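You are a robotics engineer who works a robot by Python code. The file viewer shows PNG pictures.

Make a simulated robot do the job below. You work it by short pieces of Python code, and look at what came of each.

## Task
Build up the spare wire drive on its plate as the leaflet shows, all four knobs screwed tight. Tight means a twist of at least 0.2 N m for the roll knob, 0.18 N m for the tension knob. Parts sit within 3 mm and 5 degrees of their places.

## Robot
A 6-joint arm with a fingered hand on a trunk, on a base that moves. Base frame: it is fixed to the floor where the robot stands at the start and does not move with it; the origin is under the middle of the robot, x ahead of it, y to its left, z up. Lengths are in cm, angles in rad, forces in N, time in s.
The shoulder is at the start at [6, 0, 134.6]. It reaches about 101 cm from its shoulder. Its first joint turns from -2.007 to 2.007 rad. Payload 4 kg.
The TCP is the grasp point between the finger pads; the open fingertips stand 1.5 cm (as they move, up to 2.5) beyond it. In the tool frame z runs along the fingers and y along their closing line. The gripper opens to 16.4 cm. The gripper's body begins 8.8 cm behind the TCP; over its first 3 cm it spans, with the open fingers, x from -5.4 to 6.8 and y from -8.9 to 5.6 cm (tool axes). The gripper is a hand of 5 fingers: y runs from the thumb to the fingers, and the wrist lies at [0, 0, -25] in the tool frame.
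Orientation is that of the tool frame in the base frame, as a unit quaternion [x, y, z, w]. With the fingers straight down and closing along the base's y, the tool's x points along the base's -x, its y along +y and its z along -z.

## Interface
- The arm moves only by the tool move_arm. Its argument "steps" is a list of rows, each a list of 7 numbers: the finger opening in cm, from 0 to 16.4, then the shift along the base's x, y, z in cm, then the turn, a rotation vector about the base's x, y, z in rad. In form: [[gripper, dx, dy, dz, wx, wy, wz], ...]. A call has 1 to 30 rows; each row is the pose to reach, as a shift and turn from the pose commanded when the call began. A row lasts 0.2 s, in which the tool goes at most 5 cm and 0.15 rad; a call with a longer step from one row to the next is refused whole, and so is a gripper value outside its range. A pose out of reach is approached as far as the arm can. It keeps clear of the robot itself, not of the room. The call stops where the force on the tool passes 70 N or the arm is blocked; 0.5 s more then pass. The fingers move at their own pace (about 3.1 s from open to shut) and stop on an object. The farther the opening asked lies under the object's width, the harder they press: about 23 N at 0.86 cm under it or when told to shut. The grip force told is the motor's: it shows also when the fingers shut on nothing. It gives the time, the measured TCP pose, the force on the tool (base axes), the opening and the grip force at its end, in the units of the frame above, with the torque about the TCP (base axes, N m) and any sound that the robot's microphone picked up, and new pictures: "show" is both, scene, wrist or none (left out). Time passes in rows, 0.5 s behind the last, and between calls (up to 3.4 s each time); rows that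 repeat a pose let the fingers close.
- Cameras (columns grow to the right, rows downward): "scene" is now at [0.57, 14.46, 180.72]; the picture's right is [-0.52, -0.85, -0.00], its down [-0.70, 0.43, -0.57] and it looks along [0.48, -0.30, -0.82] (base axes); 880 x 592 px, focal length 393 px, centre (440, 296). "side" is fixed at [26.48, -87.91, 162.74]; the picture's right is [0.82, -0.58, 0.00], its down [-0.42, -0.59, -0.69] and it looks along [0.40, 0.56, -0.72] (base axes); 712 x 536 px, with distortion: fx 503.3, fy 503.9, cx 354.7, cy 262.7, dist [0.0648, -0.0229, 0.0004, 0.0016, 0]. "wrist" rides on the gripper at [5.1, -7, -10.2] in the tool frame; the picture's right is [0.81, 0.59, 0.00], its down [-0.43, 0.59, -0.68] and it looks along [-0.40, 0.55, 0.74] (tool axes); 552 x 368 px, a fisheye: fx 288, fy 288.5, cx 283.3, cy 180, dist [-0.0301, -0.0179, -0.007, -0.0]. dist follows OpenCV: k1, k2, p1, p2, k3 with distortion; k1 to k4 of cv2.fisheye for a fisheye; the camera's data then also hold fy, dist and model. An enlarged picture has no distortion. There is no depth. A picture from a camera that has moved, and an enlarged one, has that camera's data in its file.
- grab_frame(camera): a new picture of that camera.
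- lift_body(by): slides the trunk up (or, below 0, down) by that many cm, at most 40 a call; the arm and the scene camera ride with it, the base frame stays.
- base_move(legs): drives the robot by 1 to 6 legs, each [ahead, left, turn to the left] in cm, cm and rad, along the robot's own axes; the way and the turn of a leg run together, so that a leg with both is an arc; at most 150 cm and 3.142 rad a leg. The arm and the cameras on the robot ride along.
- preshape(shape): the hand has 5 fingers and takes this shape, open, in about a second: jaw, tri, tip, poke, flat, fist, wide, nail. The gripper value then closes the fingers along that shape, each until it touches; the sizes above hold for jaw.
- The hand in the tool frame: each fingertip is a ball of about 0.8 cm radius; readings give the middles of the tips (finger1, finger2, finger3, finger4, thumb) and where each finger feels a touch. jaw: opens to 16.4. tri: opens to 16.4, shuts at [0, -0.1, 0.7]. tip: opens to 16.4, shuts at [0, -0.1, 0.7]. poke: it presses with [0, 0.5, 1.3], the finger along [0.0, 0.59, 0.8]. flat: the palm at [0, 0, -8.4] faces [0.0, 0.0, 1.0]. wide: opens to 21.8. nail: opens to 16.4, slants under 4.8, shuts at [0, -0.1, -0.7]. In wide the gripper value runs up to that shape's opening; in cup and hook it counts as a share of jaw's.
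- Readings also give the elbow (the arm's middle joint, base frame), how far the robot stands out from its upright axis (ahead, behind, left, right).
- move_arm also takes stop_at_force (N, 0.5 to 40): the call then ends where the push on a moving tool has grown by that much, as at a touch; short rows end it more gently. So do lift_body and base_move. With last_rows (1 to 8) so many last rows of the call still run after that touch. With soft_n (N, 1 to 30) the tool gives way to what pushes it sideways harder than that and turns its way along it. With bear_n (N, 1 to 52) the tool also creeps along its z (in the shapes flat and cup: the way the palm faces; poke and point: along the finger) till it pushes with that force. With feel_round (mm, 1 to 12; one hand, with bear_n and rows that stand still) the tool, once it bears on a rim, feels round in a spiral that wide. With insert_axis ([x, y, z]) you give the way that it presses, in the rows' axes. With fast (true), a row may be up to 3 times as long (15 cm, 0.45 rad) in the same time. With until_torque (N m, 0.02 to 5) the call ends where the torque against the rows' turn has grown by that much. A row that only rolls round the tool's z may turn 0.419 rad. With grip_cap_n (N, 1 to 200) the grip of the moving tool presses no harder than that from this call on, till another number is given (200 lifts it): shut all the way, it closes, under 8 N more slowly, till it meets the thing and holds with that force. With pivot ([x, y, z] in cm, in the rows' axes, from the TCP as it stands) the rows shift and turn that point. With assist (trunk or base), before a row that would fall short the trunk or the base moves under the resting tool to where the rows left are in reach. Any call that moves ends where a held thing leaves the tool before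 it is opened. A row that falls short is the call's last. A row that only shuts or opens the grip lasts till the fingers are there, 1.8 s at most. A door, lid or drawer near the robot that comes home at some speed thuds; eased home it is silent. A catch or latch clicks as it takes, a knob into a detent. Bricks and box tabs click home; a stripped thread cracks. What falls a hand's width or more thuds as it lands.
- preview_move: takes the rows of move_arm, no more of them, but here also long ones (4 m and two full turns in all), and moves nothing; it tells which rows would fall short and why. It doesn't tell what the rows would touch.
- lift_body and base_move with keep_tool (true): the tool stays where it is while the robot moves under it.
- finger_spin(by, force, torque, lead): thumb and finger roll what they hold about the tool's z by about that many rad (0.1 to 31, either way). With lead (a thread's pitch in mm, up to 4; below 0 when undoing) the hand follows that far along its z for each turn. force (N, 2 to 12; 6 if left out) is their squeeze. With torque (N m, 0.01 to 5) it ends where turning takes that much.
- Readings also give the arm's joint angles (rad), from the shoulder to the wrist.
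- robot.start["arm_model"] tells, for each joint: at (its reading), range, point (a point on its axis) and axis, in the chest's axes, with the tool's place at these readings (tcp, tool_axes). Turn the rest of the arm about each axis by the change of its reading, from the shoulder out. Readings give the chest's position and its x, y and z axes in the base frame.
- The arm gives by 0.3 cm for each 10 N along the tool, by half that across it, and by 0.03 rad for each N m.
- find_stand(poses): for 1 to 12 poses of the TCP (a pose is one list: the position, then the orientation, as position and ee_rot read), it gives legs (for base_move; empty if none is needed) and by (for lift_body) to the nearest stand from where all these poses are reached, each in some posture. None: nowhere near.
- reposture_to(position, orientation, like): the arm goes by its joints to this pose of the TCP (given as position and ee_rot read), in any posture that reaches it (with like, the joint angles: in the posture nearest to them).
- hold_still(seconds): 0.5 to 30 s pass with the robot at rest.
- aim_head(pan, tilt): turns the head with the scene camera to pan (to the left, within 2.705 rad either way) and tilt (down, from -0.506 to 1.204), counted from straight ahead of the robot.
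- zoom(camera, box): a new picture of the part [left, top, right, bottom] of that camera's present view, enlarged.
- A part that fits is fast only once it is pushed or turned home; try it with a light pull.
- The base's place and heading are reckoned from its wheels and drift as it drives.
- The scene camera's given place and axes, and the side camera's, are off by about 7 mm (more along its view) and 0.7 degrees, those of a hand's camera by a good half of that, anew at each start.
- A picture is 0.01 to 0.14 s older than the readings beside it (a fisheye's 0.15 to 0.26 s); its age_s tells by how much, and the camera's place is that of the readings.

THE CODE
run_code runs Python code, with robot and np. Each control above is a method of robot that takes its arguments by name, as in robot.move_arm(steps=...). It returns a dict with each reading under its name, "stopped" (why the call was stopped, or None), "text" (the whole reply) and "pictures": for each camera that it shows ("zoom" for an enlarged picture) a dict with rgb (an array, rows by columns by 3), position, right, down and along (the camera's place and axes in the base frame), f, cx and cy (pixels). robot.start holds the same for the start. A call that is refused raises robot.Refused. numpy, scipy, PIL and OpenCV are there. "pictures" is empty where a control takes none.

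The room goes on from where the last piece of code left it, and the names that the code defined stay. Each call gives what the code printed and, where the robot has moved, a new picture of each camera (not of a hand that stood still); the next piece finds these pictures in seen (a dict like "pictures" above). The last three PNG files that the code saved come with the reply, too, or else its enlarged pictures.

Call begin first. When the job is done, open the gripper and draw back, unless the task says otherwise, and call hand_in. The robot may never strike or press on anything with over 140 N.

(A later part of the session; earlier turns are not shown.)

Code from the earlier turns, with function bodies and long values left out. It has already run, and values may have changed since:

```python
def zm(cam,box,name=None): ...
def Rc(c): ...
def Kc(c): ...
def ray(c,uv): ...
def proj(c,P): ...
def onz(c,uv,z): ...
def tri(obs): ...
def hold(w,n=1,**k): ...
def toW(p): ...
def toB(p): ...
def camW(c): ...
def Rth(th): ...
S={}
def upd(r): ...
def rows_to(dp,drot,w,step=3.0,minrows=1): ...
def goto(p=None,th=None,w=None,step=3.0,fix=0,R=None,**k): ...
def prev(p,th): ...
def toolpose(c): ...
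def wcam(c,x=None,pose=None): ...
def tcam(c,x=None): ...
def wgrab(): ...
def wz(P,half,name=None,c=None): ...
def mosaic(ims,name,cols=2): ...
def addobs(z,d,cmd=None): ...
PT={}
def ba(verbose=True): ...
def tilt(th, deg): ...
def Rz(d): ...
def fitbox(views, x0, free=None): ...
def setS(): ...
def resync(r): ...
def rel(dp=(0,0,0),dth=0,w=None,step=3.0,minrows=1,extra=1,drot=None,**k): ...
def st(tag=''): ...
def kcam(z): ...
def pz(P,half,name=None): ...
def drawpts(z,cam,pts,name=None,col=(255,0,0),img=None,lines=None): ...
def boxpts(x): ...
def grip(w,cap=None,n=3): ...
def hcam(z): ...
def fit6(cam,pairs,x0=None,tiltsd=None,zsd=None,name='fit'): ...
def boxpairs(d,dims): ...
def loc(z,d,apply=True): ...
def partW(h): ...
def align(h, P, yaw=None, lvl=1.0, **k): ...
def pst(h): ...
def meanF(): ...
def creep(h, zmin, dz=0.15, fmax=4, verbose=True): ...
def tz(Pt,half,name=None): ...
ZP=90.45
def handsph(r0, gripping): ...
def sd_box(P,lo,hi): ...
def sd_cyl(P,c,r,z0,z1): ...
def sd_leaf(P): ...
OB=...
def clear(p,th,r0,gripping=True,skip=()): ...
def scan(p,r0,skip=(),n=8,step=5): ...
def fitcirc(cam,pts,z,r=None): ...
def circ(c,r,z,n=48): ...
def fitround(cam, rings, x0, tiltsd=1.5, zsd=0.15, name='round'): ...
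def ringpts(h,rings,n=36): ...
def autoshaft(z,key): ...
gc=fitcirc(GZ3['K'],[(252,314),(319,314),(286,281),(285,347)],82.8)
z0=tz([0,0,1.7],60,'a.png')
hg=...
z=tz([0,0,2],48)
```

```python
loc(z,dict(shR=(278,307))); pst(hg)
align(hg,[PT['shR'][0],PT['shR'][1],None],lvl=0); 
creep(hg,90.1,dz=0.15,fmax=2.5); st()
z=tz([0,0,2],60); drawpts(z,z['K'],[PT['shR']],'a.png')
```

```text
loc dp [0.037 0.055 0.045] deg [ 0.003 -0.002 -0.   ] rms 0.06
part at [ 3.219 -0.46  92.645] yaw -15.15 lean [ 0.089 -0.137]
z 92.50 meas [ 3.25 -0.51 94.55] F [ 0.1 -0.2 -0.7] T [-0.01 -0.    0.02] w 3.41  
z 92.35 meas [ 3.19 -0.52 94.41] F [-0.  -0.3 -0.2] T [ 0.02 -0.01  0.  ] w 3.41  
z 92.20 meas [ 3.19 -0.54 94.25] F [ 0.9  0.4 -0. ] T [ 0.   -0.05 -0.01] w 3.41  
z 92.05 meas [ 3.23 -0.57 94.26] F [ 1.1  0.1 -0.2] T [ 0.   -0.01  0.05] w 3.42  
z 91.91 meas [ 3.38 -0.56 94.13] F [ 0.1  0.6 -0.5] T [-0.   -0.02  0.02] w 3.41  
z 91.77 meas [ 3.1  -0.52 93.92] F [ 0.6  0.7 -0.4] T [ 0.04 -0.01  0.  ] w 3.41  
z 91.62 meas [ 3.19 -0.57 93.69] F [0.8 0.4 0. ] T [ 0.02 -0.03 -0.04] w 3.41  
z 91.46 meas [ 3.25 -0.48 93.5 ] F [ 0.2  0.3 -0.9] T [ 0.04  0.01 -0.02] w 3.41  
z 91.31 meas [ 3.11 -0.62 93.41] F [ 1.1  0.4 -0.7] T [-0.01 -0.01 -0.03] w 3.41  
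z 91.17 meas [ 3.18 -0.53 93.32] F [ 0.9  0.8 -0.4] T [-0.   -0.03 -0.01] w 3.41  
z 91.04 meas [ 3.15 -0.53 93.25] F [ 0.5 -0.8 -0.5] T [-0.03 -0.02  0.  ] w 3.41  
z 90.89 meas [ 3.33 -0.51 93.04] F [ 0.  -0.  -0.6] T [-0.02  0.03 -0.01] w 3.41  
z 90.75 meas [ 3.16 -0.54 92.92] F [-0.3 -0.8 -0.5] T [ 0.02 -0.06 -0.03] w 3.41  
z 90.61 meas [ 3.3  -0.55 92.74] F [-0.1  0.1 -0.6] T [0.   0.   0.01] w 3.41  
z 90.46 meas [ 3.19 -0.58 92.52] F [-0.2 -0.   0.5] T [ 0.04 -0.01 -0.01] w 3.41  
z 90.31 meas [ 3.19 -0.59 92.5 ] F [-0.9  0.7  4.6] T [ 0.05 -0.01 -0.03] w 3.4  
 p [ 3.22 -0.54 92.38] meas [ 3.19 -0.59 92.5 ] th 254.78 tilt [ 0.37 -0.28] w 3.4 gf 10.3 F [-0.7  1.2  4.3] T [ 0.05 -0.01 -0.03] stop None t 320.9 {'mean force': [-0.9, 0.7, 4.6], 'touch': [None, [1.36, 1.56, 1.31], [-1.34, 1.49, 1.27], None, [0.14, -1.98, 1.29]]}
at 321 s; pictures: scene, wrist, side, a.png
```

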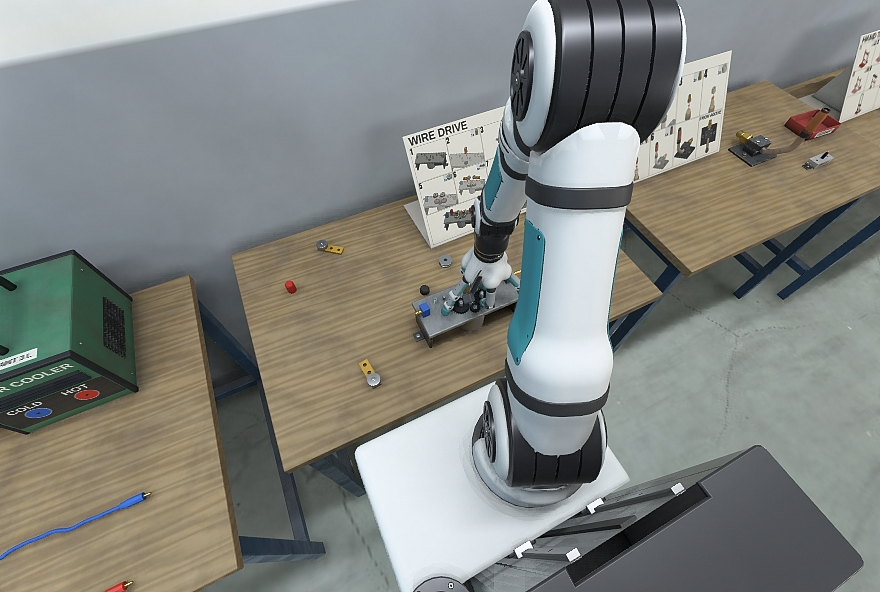

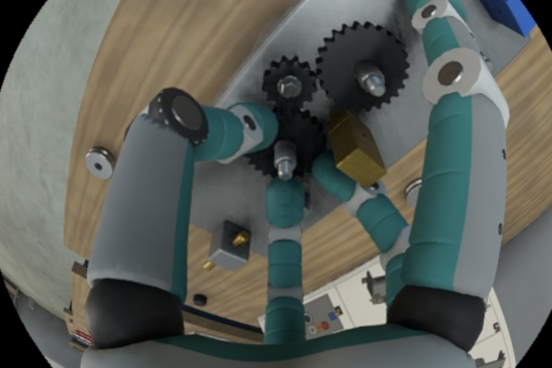

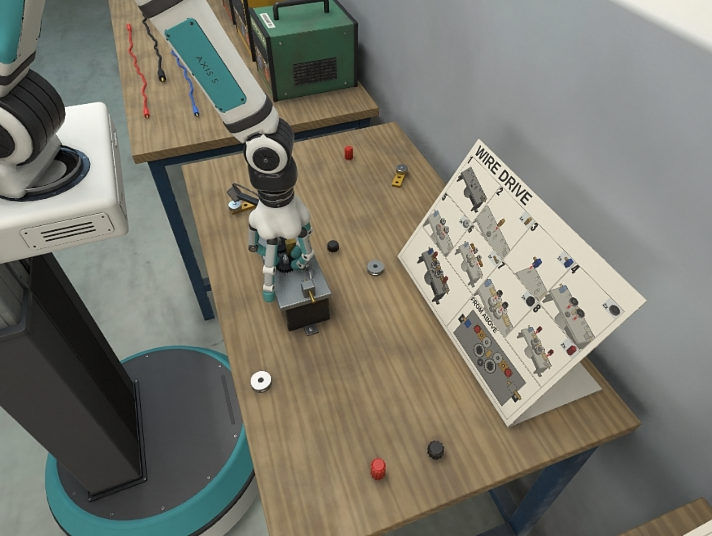

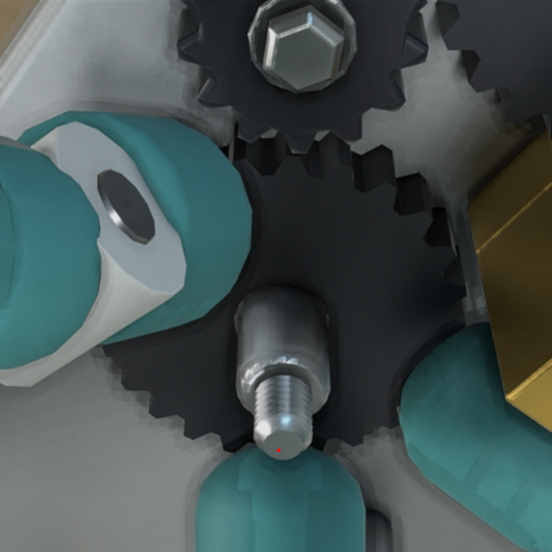

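```python
rel([0,0,0.08],extra=2)
grip(4.4); st()
rel([0,0,3.5],step=0.8); st(); rel([0,0,3],w=4.8)
OB['gR']=('c',PT['shR'],2.07,ZP,ZP+0.8)
goto([1,-1,100],290,w=7)
z=pz([0.5,-0.8,91.5],65,'a.png')
print('pick rollA'); scan([3,18.3,83.6],3.1,['rollA'])
print('roll L'); scan([*PT['shL'][:2],92.9],2.6,['body'],n=5)
print('roll R'); scan([*PT['shR'][:2],92.9],2.6,['body'],n=5)
goto([3,16,100],290,w=4.8); goto([3,16.5,95],290); st()
RZ1=pz([3,18.3,83.2],48,'b.png')
```

```text
p [ 3.22 -0.54 92.46] meas [ 3.34 -0.55 92.66] th 254.78 tilt [ 0.37 -0.28] w 4.35 gf 0.1 F [0.2 0.1 0.2] T [ 0.03 -0.03 -0.03] stop None t 324.0 {'mean force': [-0.2, 0.2, -0.1]}
 p [ 3.22 -0.54 95.97] meas [ 3.2  -0.59 96.01] th 254.78 tilt [ 0.37 -0.28] w 4.35 gf 0.0 F [ 0.2  0.4 -0.6] T [ 0.02 -0.    0.03] stop None t 325.4 
pick rollA
   265 [(1.76, 'leaf'), (2.12, 'knobL')]
   415 [(1.63, 'leaf'), (4.52, 'knobL')]
   420 [(1.61, 'leaf'), (4.32, 'knobL')]
   260 [(1.44, 'leaf'), (3.03, 'knobL')]
   425 [(1.39, 'leaf'), (4.18, 'knobL')]
   255 [(1.24, 'leaf'), (3.91, 'knobL')]
   270 [(1.21, 'knobL'), (1.92, 'leaf')]
   430 [(1.2, 'leaf'), (4.12, 'knobL')]
roll L
   355 [(0.3, 'pinion'), (0.31, 'mid')]
   135 [(0.25, 'pinion'), (0.36, 'gL')]
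   140 [(0.25, 'mid'), (0.32, 'pinion')]
   350 [(0.25, 'pinion'), (0.36, 'gL')]
   130 [(0.23, 'pinion'), (0.36, 'gL')]
roll R
   185 [(0.29, 'pinion'), (0.34, 'mid')]
   250 [(0.29, 'blue'), (0.31, 'mid')]
   400 [(0.28, 'mid'), (0.31, 'pinion')]
   405 [(0.25, 'pinion'), (0.36, 'gR')]
   190 [(0.24, 'pinion'), (0.36, 'gR')]
 p [ 2.99 16.5  95.01] meas [ 2.96 16.5  95.04] th 289.99 tilt [ 0.01 -0.03] w 4.93 gf 0.1 F [ 0.4  0.2 -1. ] T [ 0.01  0.   -0.01] stop None t 330.8
at 331 s; pictures: scene, wrist, side, a.png, b.png
```

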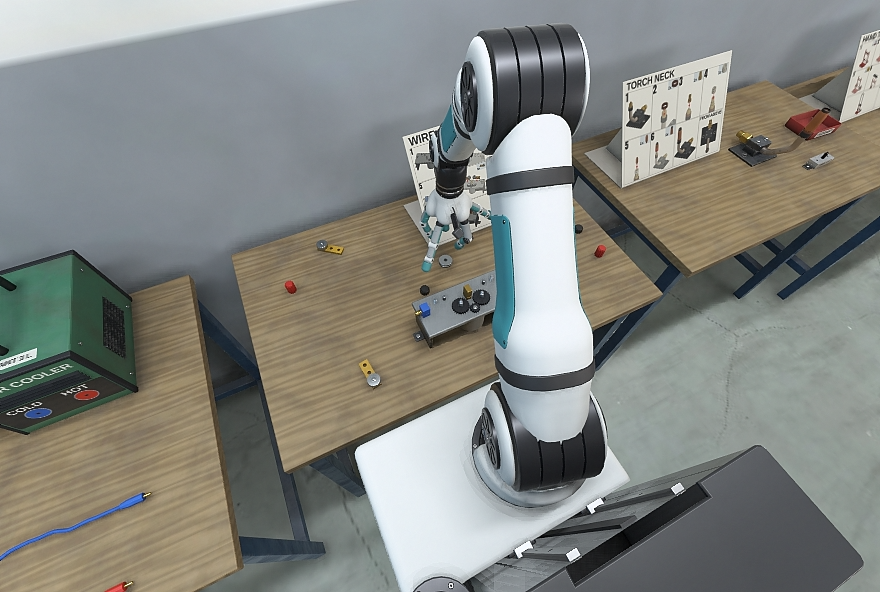

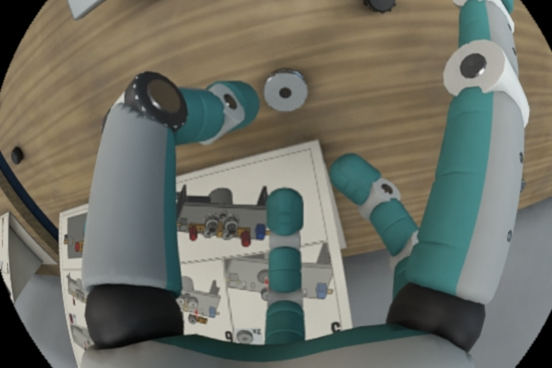

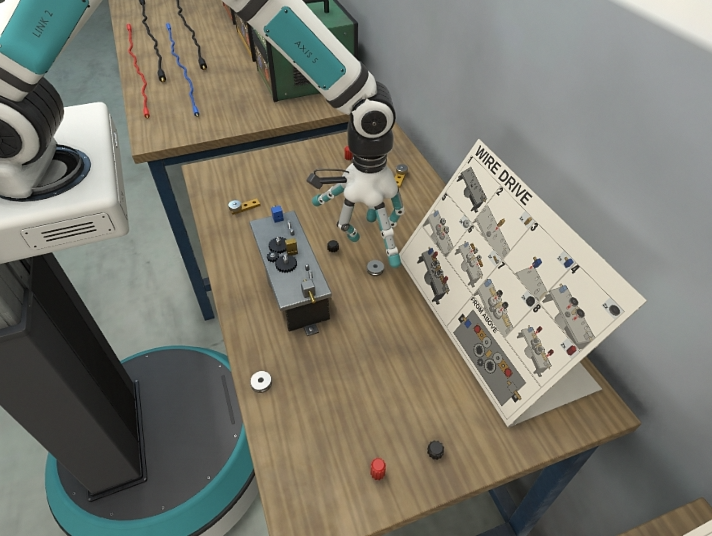

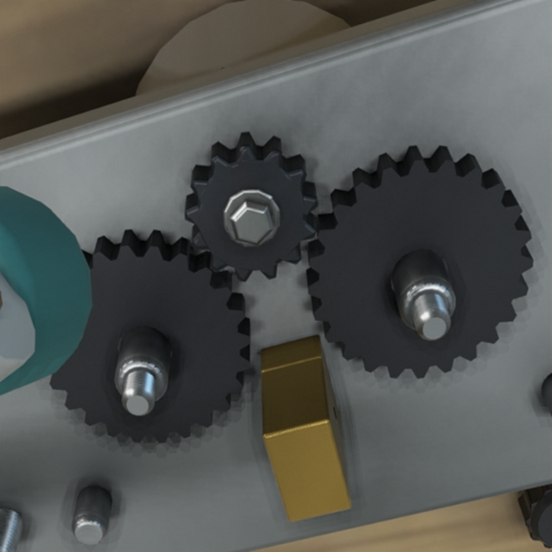

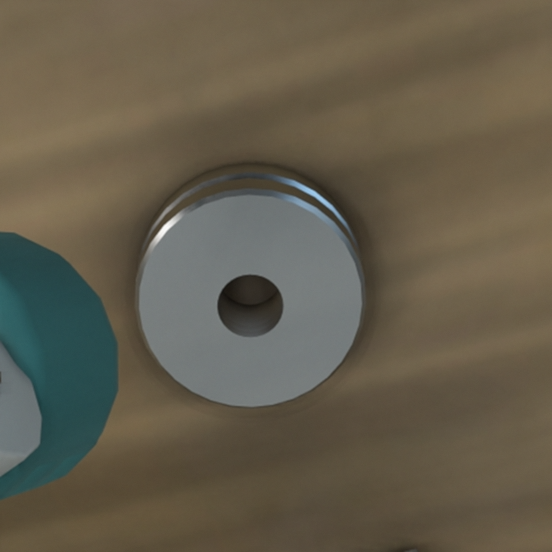

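```python
for zz in(83.15,83.25,83.35):
    print(zz,fitcirc(RZ1['K'],[(218,306),(283,306),(250,274),(250,337)],zz),fitcirc(RZ1['K'],[(139,301),(362,301),(250,194),(250,407)],zz),onz(RZ1['K'],(250,305),82.05)[:2]-onz(RZ1['K'],(250,337),zz)[:2])
print('leaf corner',onz(wcam(seen['wrist']),(318,141),82.1),onz(wcam(seen['wrist']),(178,177),82.1))
rc=fitcirc(RZ1['K'],[(139,301),(362,301),(250,194),(250,407)],83.25)
print(clear([rc[0],rc[1],83.6],264,3.1,skip=['rollA']))
goto([rc[0],rc[1],90],264,w=4.6); goto([rc[0],rc[1],86],264,step=1.5,stop_at_force=4); st()
z=pz([rc[0],rc[1],83.2],65); drawpts(z,z['K'],np.r_[circ(rc,.52,83.25,12),circ(rc,rc[2],83.25,24)],'a.png')
```

```text
83.15 [ 3.383 18.354  0.528  0.006] [ 3.384 18.356  1.795  0.005] [-0.014 -0.035]
83.25 [ 3.371 18.309  0.526  0.006] [ 3.372 18.311  1.787  0.005] [-0.001  0.012]
83.35 [ 3.358 18.264  0.523  0.006] [ 3.359 18.266  1.779  0.005] [0.012 0.059]
leaf corner [ 1.944 24.571 82.1  ] [17.927 24.78  82.1  ]
[(1.61, 'leaf'), (2.26, 'knobL')]
 p [ 3.39 18.31 85.99] meas [ 3.47 18.28 85.93] th 264.03 tilt [-0.01 -0.02] w 4.41 gf 0.0 F [0.2 0.4 1.2] T [-0.01 -0.03 -0.01] stop None t 334.6
at 335 s; pictures: scene, wrist, side, a.png
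```

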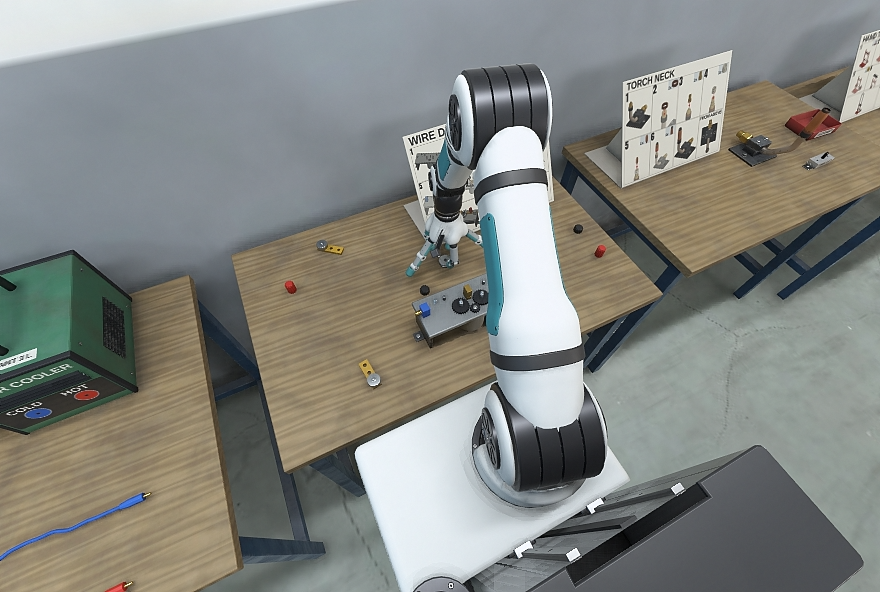

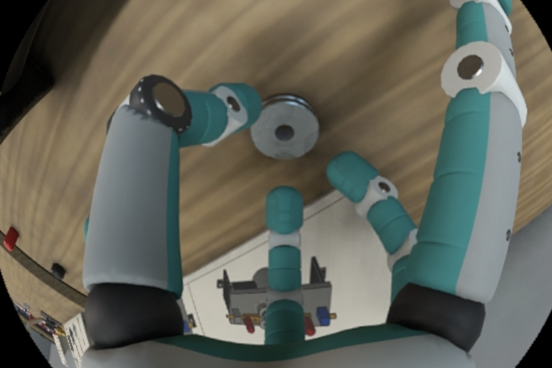

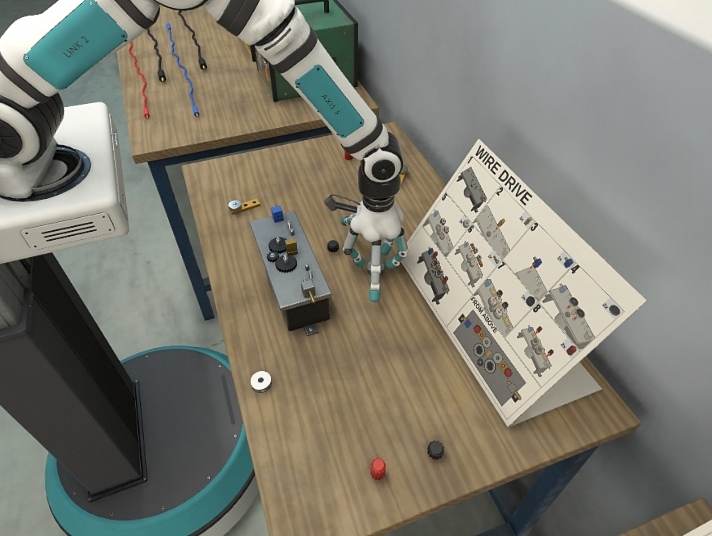

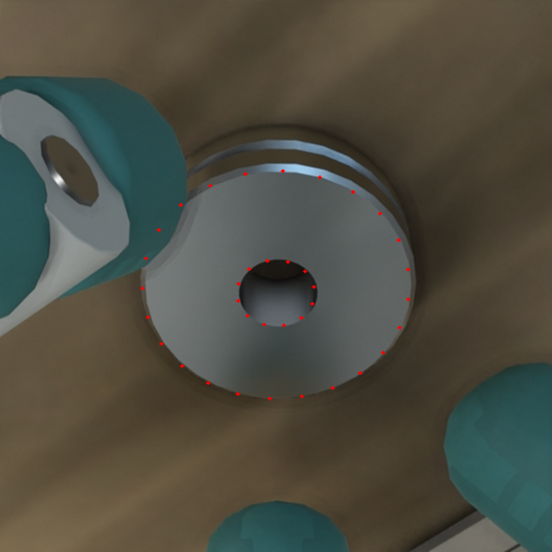

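```python
goto([rc[0]-0.02,rc[1]+0.01,83.95],264,step=1)
creep(None,83.0,dz=0.12,fmax=1.2); st()
grip(2.2,cap=12,n=6); st(); 
rel([0,0,0.7],step=0.3,extra=3); st()
rel([0,0,1.5],step=0.8); robot.hold_still(seconds=2); rel([0,-0.5,0.5]); st()
z0=tz([0,0,1.0],58,'a.png')
```

```text
z 83.83 meas [ 3.36 18.27 83.84] F [-0.1  0.1  0.1] T [0.01 0.01 0.  ] w 4.41  
z 83.73 meas [ 3.4  18.3  83.82] F [-0.1 -0.1 -0.5] T [-0.01 -0.02  0.02] w 4.41  
z 83.60 meas [ 3.21 18.18 83.57] F [-0.2  0.  -0. ] T [-0.02  0.03  0.  ] w 4.41  
z 83.51 meas [ 3.42 18.13 83.68] F [-0.2  0.6  2.2] T [-0.02  0.    0.  ] w 4.62  
 p [ 3.35 18.27 83.51] meas [ 3.42 18.13 83.68] th 264.08 tilt [-0.04 -0.05] w 4.62 gf 0.1 F [-0.6  0.2  2.3] T [-0.02  0.    0.  ] stop None t 339.8 {'mean force': [-0.2, 0.6, 2.2], 'touch': [None, [1.61, 2.55, 1.59], [-1.79, 2.41, 1.54], None, [-0.13, -3.12, 1.57]]}
 p [ 3.35 18.27 83.51] meas [ 3.44 18.13 83.64] th 264.08 tilt [-0.04 -0.05] w 3.4 gf 12.1 F [0.5 0.6 0.5] T [ 0.06  0.01 -0.01] stop None t 341.5 {'mean force': [-0.1, 0.2, 1.2], 'touch': [None, [1.17, 1.47, 0.73], [-1.08, 1.6, 0.74], None, [0.11, -1.83, 0.65]]}
 p [ 3.34 18.26 84.2 ] meas [ 3.3  18.21 84.18] th 264.09 tilt [-0.04 -0.05] w 3.39 gf 12.4 F [-0.6  0.3 -0.6] T [ 0.03 -0.02  0.  ] stop None t 342.9 {'mean force': [0.1, 0.3, -0.7], 'touch': [None, [1.15, 1.43, 0.64], [-1.08, 1.54, 0.63], None, [-0.05, -1.78, 0.64]]}
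 p [ 3.36 17.76 86.18] meas [ 3.36 17.71 86.06] th 264.11 tilt [-0.04 -0.05] w 3.39 gf 12.3 F [-0.4 -0.2 -1.2] T [-0.03  0.03 -0.01] stop None t 346.4 {'touch': [None, [1.08, 1.48, 0.6], [-1.12, 1.48, 0.62], None, [0.1, -1.79, 0.59]]}
at 347 s; pictures: scene, wrist, side, a.png
```

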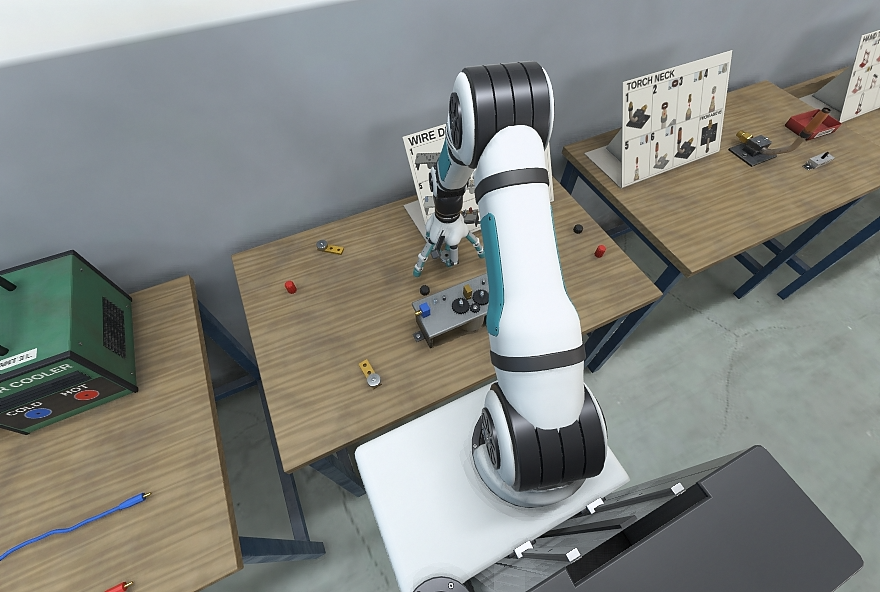

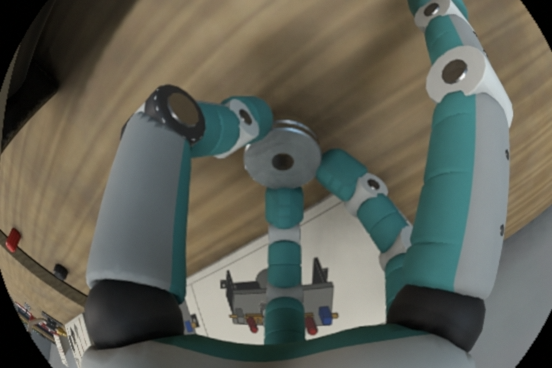

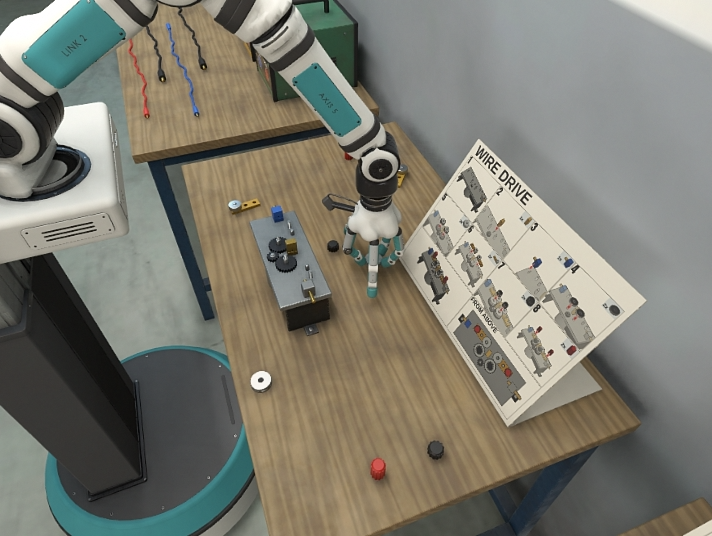

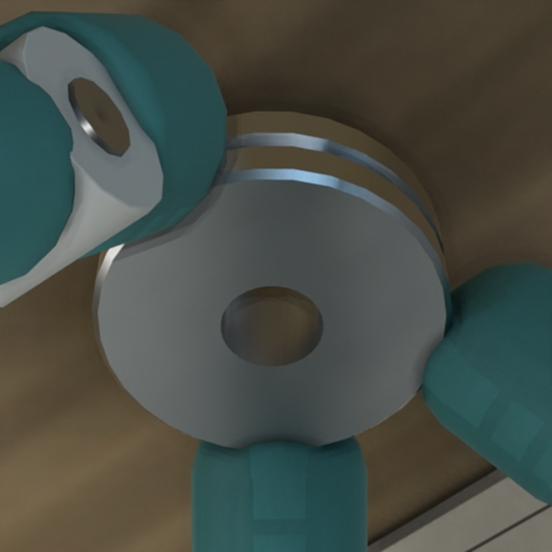

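```python
hr=fitround(hcam(z0),[(0.522,1.2,[(221,326),(323,326),(272,286),(272,366)]),(1.787,1.2,[(99,315),(446,315),(275,179),(388,215),(150,417),(398,417)]),(1.85,0.06,[(275,111)])],[0,0,-1.52,0,0,0],tiltsd=1.0,zsd=0.06)
OB.pop('rollA')
for th in (283,286,289,292,355): print(th,clear([*PT['shL'][:2],92.8],th,2.65,skip=['body','gL']))
goto([None,16,99],step=2); goto([PT['shL'][0],PT['shL'][1],99],288,step=2); st()
align(hr,[PT['shL'][0],PT['shL'][1],94.2],lvl=0.7,step=1); pst(hr); st()
z=tz([0,0,3],85); drawpts(z,hcam(z),ringpts(hr,[(0.52,1.2),(1.787,1.2)]),'a.png'); 
print({k:proj(z['K'],v).round().astype(int).tolist() for k,v in PT.items()})
```

```text
round [ 0.056  0.043 -1.495  1.3   -0.025] sd [0.022 0.027 0.033 0.558 0.519] res [ 0.01  0.01  0.19 -0.29 -0.17 -0.12 -0.14 -0.12  0.23  0.26  0.1 ]
283 [(-0.08, 'mid'), (0.46, 'pinion')]
286 [(0.11, 'mid'), (0.37, 'pinion')]
289 [(0.12, 'out'), (0.29, 'mid')]
292 [(0.07, 'out'), (0.23, 'pinion')]
355 [(0.21, 'pinion'), (0.31, 'mid')]
 p [-2.3  -0.49 99.  ] meas [-2.37 -0.47 98.99] th 287.89 tilt [0.09 0.03] w 3.41 gf 12.0 F [ 0.2  0.1 -0.3] T [ 0.02 -0.05  0.01] stop None t 351.2 {'touch': [None, [1.08, 1.44, 0.57], [-1.04, 1.49, 0.53], None, [-0.03, -1.79, 0.54]]}
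part at [-2.276 -0.479 94.192] yaw 17.97 lean [ 0.156 -0.521]
 p [-2.32 -0.52 95.69] meas [-2.34 -0.47 95.66] th 287.97 tilt [ 0.22 -0.72] w 3.41 gf 12.2 F [ 0.  -0.1 -1.4] T [-0.02  0.03 -0.01] stop None t 352.5 {'touch': [None, [1.11, 1.42, 0.6], [-1.16, 1.53, 0.57], None, [0.01, -1.84, 0.54]]}
{'hex': [105, 221], 'mB': [193, 387], 'mF': [176, 352], 'shL': [274, 318], 'shR': [9, 389], 'bB': [706, 256], 'bF': [707, 211], 'pvL': [435, 378], 'pvR': [6, 482], 'stL': [545, 368], 'stR': [-79, 515]}
at 353 s; pictures: scene, wrist, side, a.png
```

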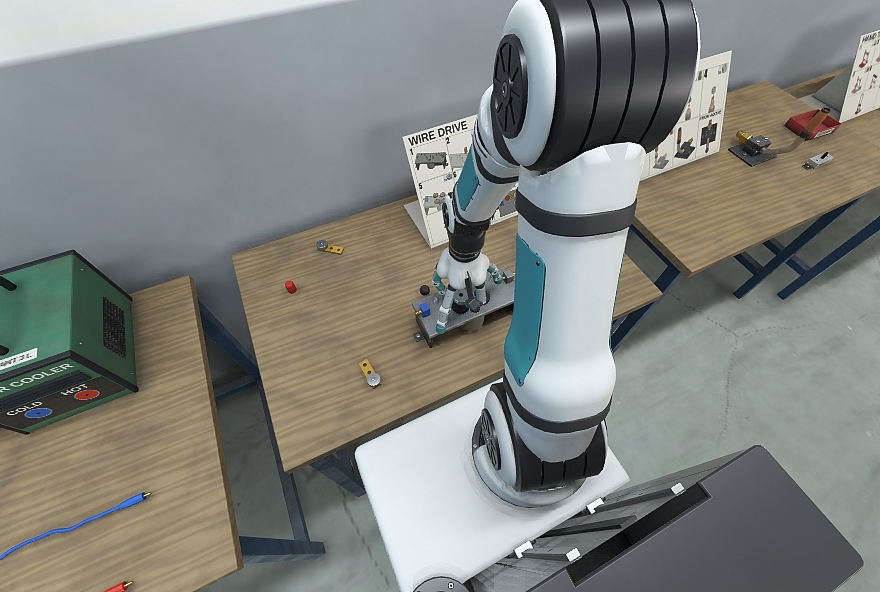

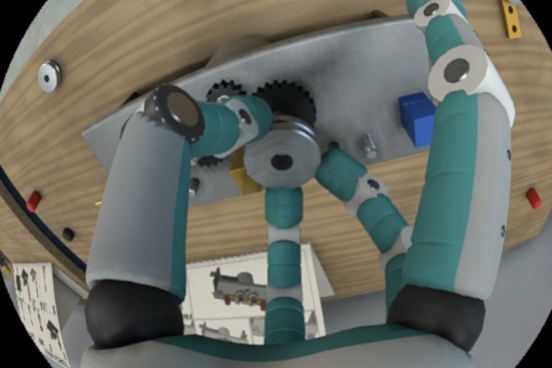

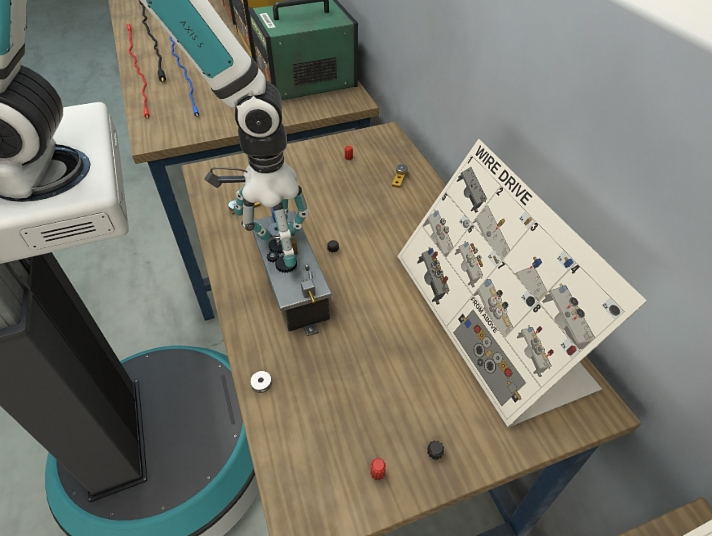

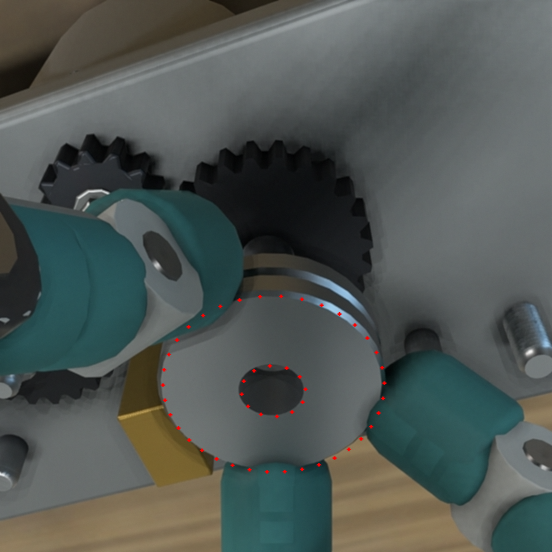

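```python
loc(z,dict(stL=(539,365),shR=(3,387))); 
hr=fitround(hcam(z),[(0.522,1.2,[(239,390),(303,390),(271,365),(271,416)]),(1.787,1.2,[(162,385),(381,385),(273,297)])],hr,tiltsd=0.5,zsd=0.02); pst(hr)
align(hr,[PT['shL'][0],PT['shL'][1],93.5],lvl=0,step=0.7); pst(hr)
creep(hr,92.55,dz=0.32,fmax=2.5)
z=tz([0,0,1],48); drawpts(z,hcam(z),ringpts(hr,[(0.52,1.2),(1.787,1.2)]),'a.png'); print(proj(z['K'],PT['shL'])); pst(hr)
z2=pz([-6.9,3,92],48,'b.png'); print(proj(z2['K'],PT['stL']))
```

```text
loc dp [-0.092  0.079  0.025] deg [ 0.021  0.034 -0.017] rms 0.2
round [ 0.086  0.035 -1.508  1.163  0.153] sd [0.016 0.018 0.019 0.452 0.472] res [ 0.   -0.05  0.09 -0.05 -0.19 -0.14 -0.12]
part at [-2.338 -0.398 94.203] yaw 17.96 lean [ 0.318 -0.357]
part at [-2.269 -0.496 93.498] yaw 17.97 lean [ 0.326 -0.376]
z 93.18 meas [-2.27 -0.6  94.74] F [ 0.  0. -1.] T [ 0.01 -0.01  0.01] w 3.41  
z 92.86 meas [-2.28 -0.7  94.41] F [ 0.1 -0.3 -1.4] T [-0.   -0.03  0.01] w 3.41  
z 92.55 meas [-2.36 -0.53 94.08] F [ 0.2  0.1 -0.9] T [-0.   -0.03 -0.01] w 3.41  
[270.717 304.308]
part at [-2.264 -0.506 92.551] yaw 18.01 lean [ 0.357 -0.445]
[260.551 292.926]
at 358 s; pictures: scene, wrist, side, a.png, b.png
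```

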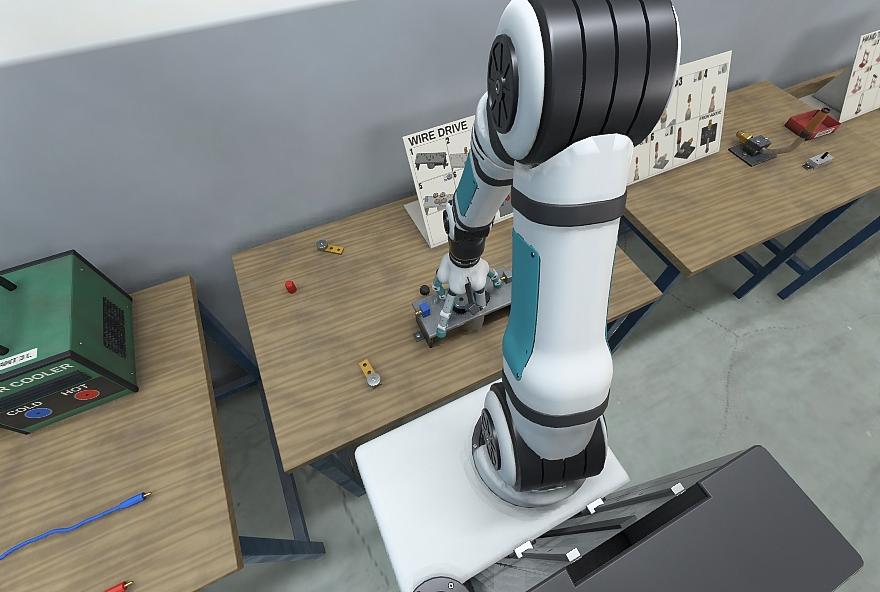

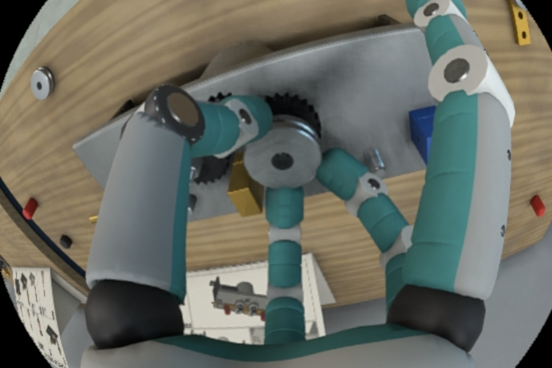

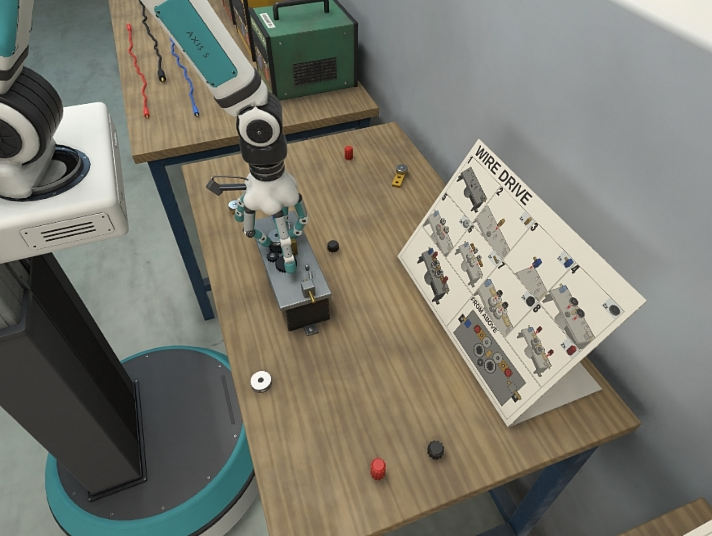

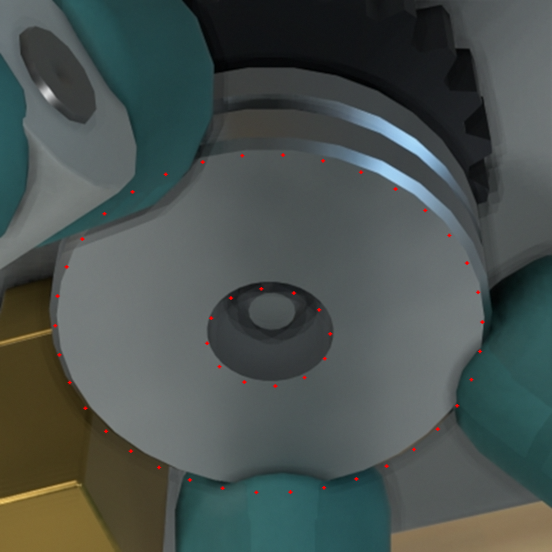

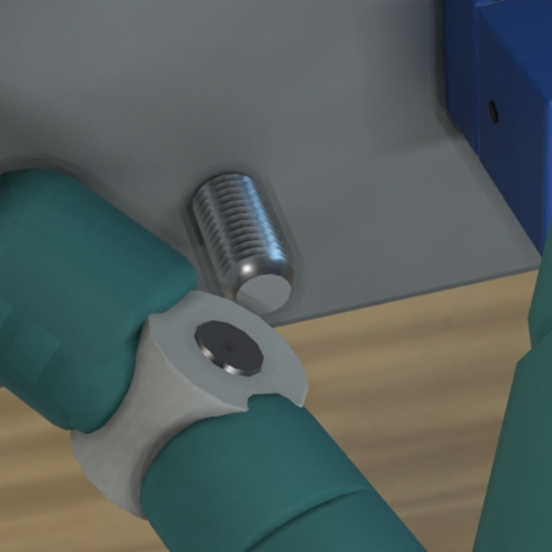

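```python
loc(z,dict(shL=(272,311)))
hr=fitround(hcam(z),[(0.522,1.2,[(208,331),(333,331),(270,282),(270,380)]),(1.787,1.2,[(58,315),(484,315),(275,150)]),(1.85,0.06,[(275,68)])],hr,tiltsd=1,zsd=0.05); pst(hr)
align(hr,[PT['shL'][0],PT['shL'][1],None],lvl=0.5); 
creep(hr,90.9,dz=0.15,fmax=2.5); st()
z=tz([0,0,1],60); drawpts(z,z['K'],[PT['shL']],'a.png')
```

```text
loc dp [-0.004 -0.047 -0.035] deg [-0.001  0.    -0.   ] rms 0.04
round [ 0.044  0.016 -1.541  0.844  0.473] sd [0.025 0.027 0.035 0.76  0.866] res [ 0.04  0.02  0.06 -0.04 -0.05 -0.03 -0.06 -0.03]
part at [-2.302 -0.584 92.484] yaw 18.02 lean [ 0.563 -0.041]
z 92.35 meas [-2.31 -0.55 93.96] F [-0.   0.3 -0.8] T [-0.01  0.02 -0.03] w 3.49  
z 92.19 meas [-2.09 -0.45 93.67] F [-0.9 -0.3 -0.8] T [0.01 0.05 0.03] w 3.52  
z 92.04 meas [-2.2  -0.6  93.62] F [-0.6  0.4 -0.8] T [0.02 0.03 0.01] w 3.52  
z 91.89 meas [-2.3  -0.54 93.44] F [-0.3  0.9 -1.2] T [-0.02 -0.01 -0.02] w 3.52  
z 91.75 meas [-2.25 -0.55 93.3 ] F [-0.9 -0.3 -0.9] T [ 0.01  0.01 -0.01] w 3.54  
z 91.60 meas [-2.36 -0.48 93.14] F [-0.5  0.4 -0.9] T [ 0.01 -0.02 -0.03] w 3.58  
z 91.44 meas [-2.34 -0.52 92.96] F [-0.3  0.6 -0.7] T [ 0.03  0.02 -0.02] w 3.56  
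z 91.29 meas [-2.19 -0.52 92.81] F [-0.9 -0.4 -0.4] T [-0.04  0.03 -0.03] w 3.56  
z 91.15 meas [-2.34 -0.59 92.73] F [-0.2  0.5  0.5] T [ 0.02 -0.04  0.01] w 3.56  
z 91.00 meas [-2.34 -0.59 92.69] F [-0.3  0.9  3.7] T [0.   0.02 0.02] w 3.55  
 p [-2.29 -0.52 92.54] meas [-2.34 -0.59 92.69] th 288.09 tilt [ 0.46 -0.58] w 3.55 gf 12.0 F [-0.4  1.5  3.4] T [0.   0.02 0.02] stop None t 367.2 {'mean force': [-0.3, 0.9, 3.7], 'touch': [None, [1.05, 1.44, 0.56], [-1.11, 1.48, 0.52], None, [-0.05, -1.87, 0.59]]}
at 368 s; pictures: scene, wrist, side, a.png
```

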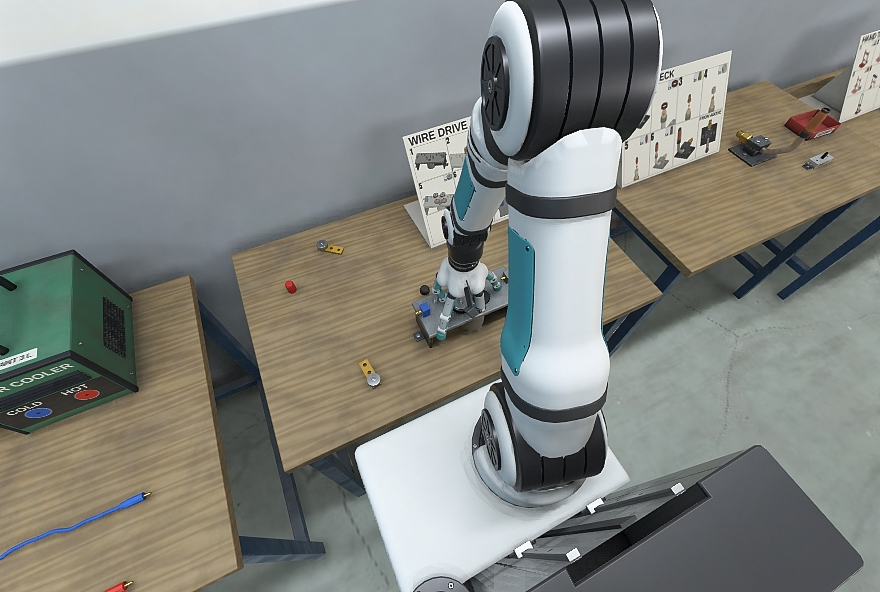

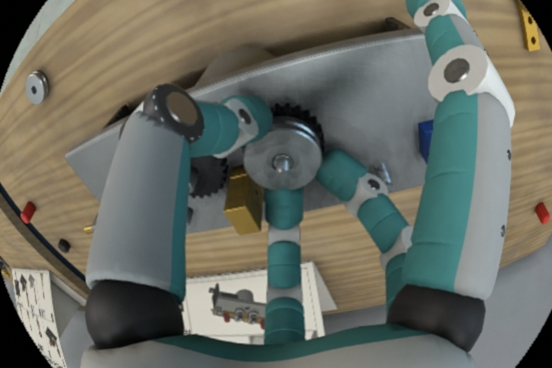

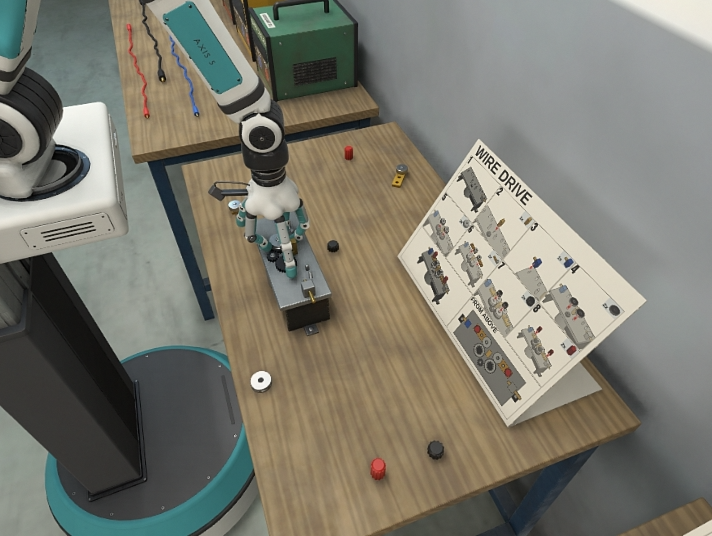

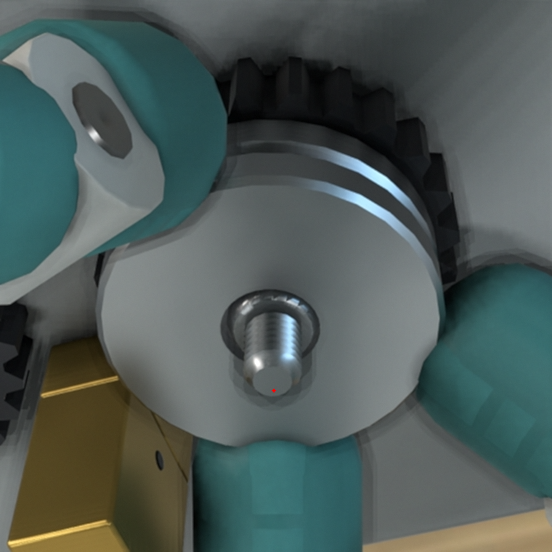

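```python
rel([0,0,0.1],extra=2)
grip(4.3); st()
rel([0,0,3.5],step=0.8); st(); rel([0,0,3],w=4.6)
OB['rL']=('c',PT['shL'],1.85,ZP,ZP+2.0)
z=pz([-1.5,-0.8,92],65,'a.png')
print('pick rollB'); scan([20.7,-11.2,83.6],3.1,['rollB'],n=14)
goto([20.7,-11.2,100],300); goto([None,None,92]); st(); print(S['r']['joint angles'])
RZ2=pz([20.7,-11.2,83.2],48,'b.png')
```

```text
p [-2.29 -0.52 92.64] meas [-2.21 -0.48 92.6 ] th 288.09 tilt [ 0.46 -0.58] w 4.24 gf 0.0 F [-0.2  0.7  0.9] T [ 0.03 -0.    0.  ] stop None t 370.3 {'mean force': [-0.2, -0.4, 0.9]}
 p [-2.31 -0.51 96.14] meas [-2.41 -0.47 96.16] th 288.10 tilt [ 0.47 -0.58] w 4.24 gf 0.0 F [ 0.1 -0.1  0.1] T [-0.01 -0.02  0.  ] stop None t 371.8 
pick rollB
   320 [(5.11, 'body'), (7.01, 'tube')]
   105 [(5.0, 'body'), (6.85, 'tube')]
   250 [(4.9, 'body'), (6.96, 'tube')]
   315 [(4.79, 'body'), (7.16, 'tube')]
   325 [(4.6, 'body'), (6.92, 'tube')]
   385 [(4.59, 'body'), (5.19, 'tube')]
   110 [(4.5, 'body'), (6.03, 'tube')]
   255 [(4.4, 'body'), (6.9, 'tube')]
   310 [(4.3, 'body'), (7.3, 'tube')]
   245 [(4.26, 'body'), (7.09, 'tube')]
   390 [(4.25, 'body'), (4.81, 'tube')]
   330 [(4.12, 'body'), (6.9, 'tube')]
   380 [(4.12, 'body'), (5.68, 'tube')]
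   100 [(4.06, 'body'), (7.12, 'tube')]
 p [ 20.76 -11.26  91.99] meas [ 20.75 -11.33  91.97] th 299.84 tilt [-0.01 -0.03] w 4.64 gf 0.1 F [-1.1 -0.1  0. ] T [0.01 0.02 0.02] stop None t 377.0 
[0.925, 0.456, 0.0, 2.229, -0.002, 0.459, -1.449]
at 378 s; pictures: scene, wrist, side, a.png, b.png
```

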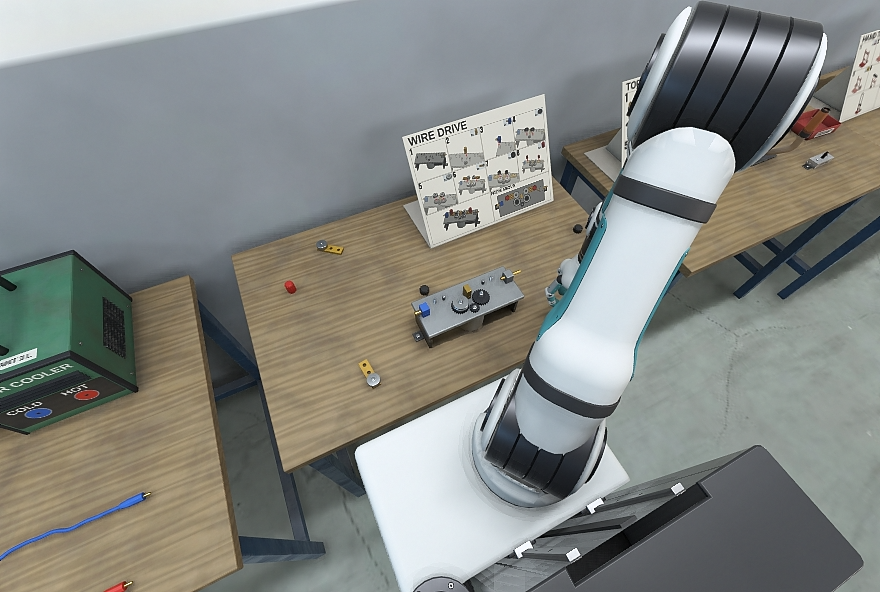

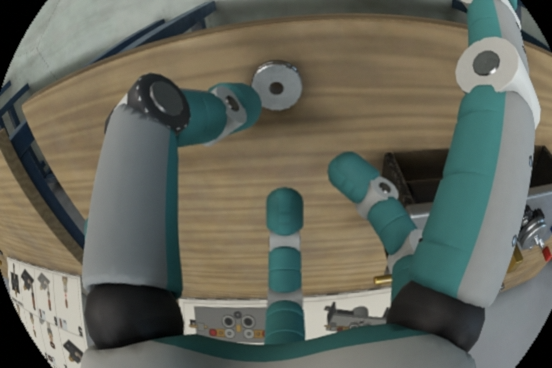

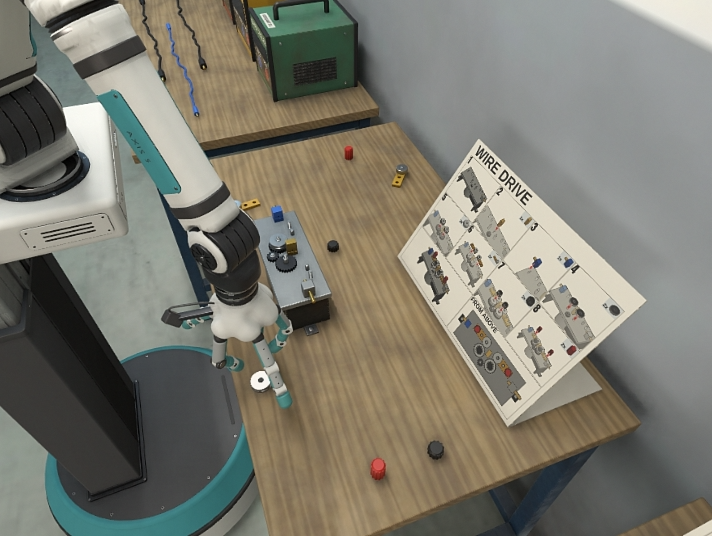

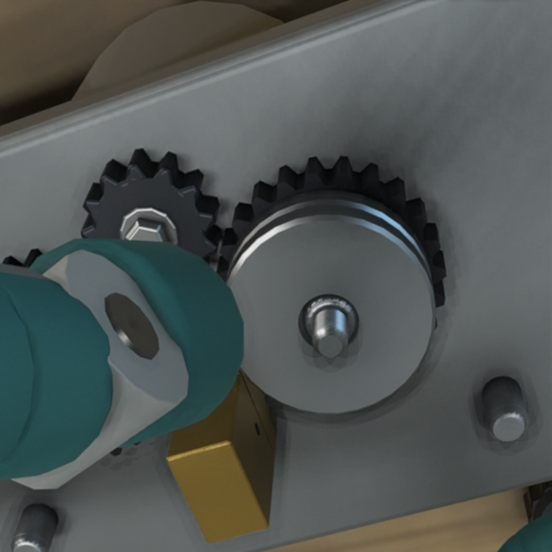

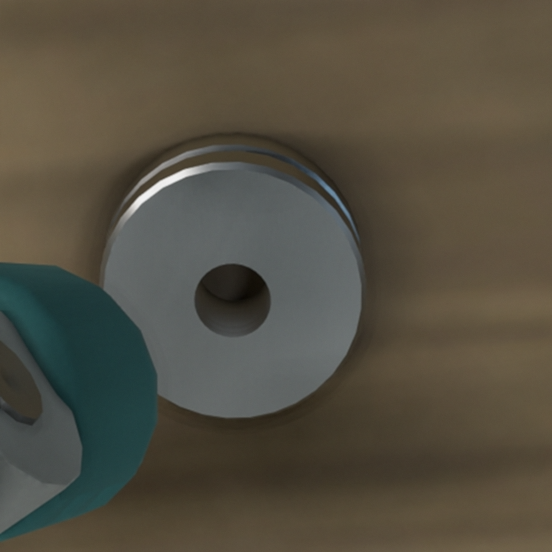

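```python
rc=fitcirc(RZ2['K'],[(195,300),(271,300),(233,264),(232,337)],83.15); print(rc)
goto([rc[0],rc[1],86],300,step=2); st()
z=pz([rc[0],rc[1],83.2],65); drawpts(z,z['K'],np.r_[circ(rc,.52,83.15,12),circ(rc,1.787,83.15,24)],'a.png')
```

```text
[ 21.28  -11.198   0.525   0.   ]
 p [ 21.3  -11.19  86.04] meas [ 21.37 -11.16  86.16] th 299.97 tilt [-0.01 -0.03] w 4.64 gf 0.1 F [-0.4  0.6 -0.5] T [-0.03 -0.02  0.01] stop None t 378.9
at 379 s; pictures: scene, wrist, side, a.png
```

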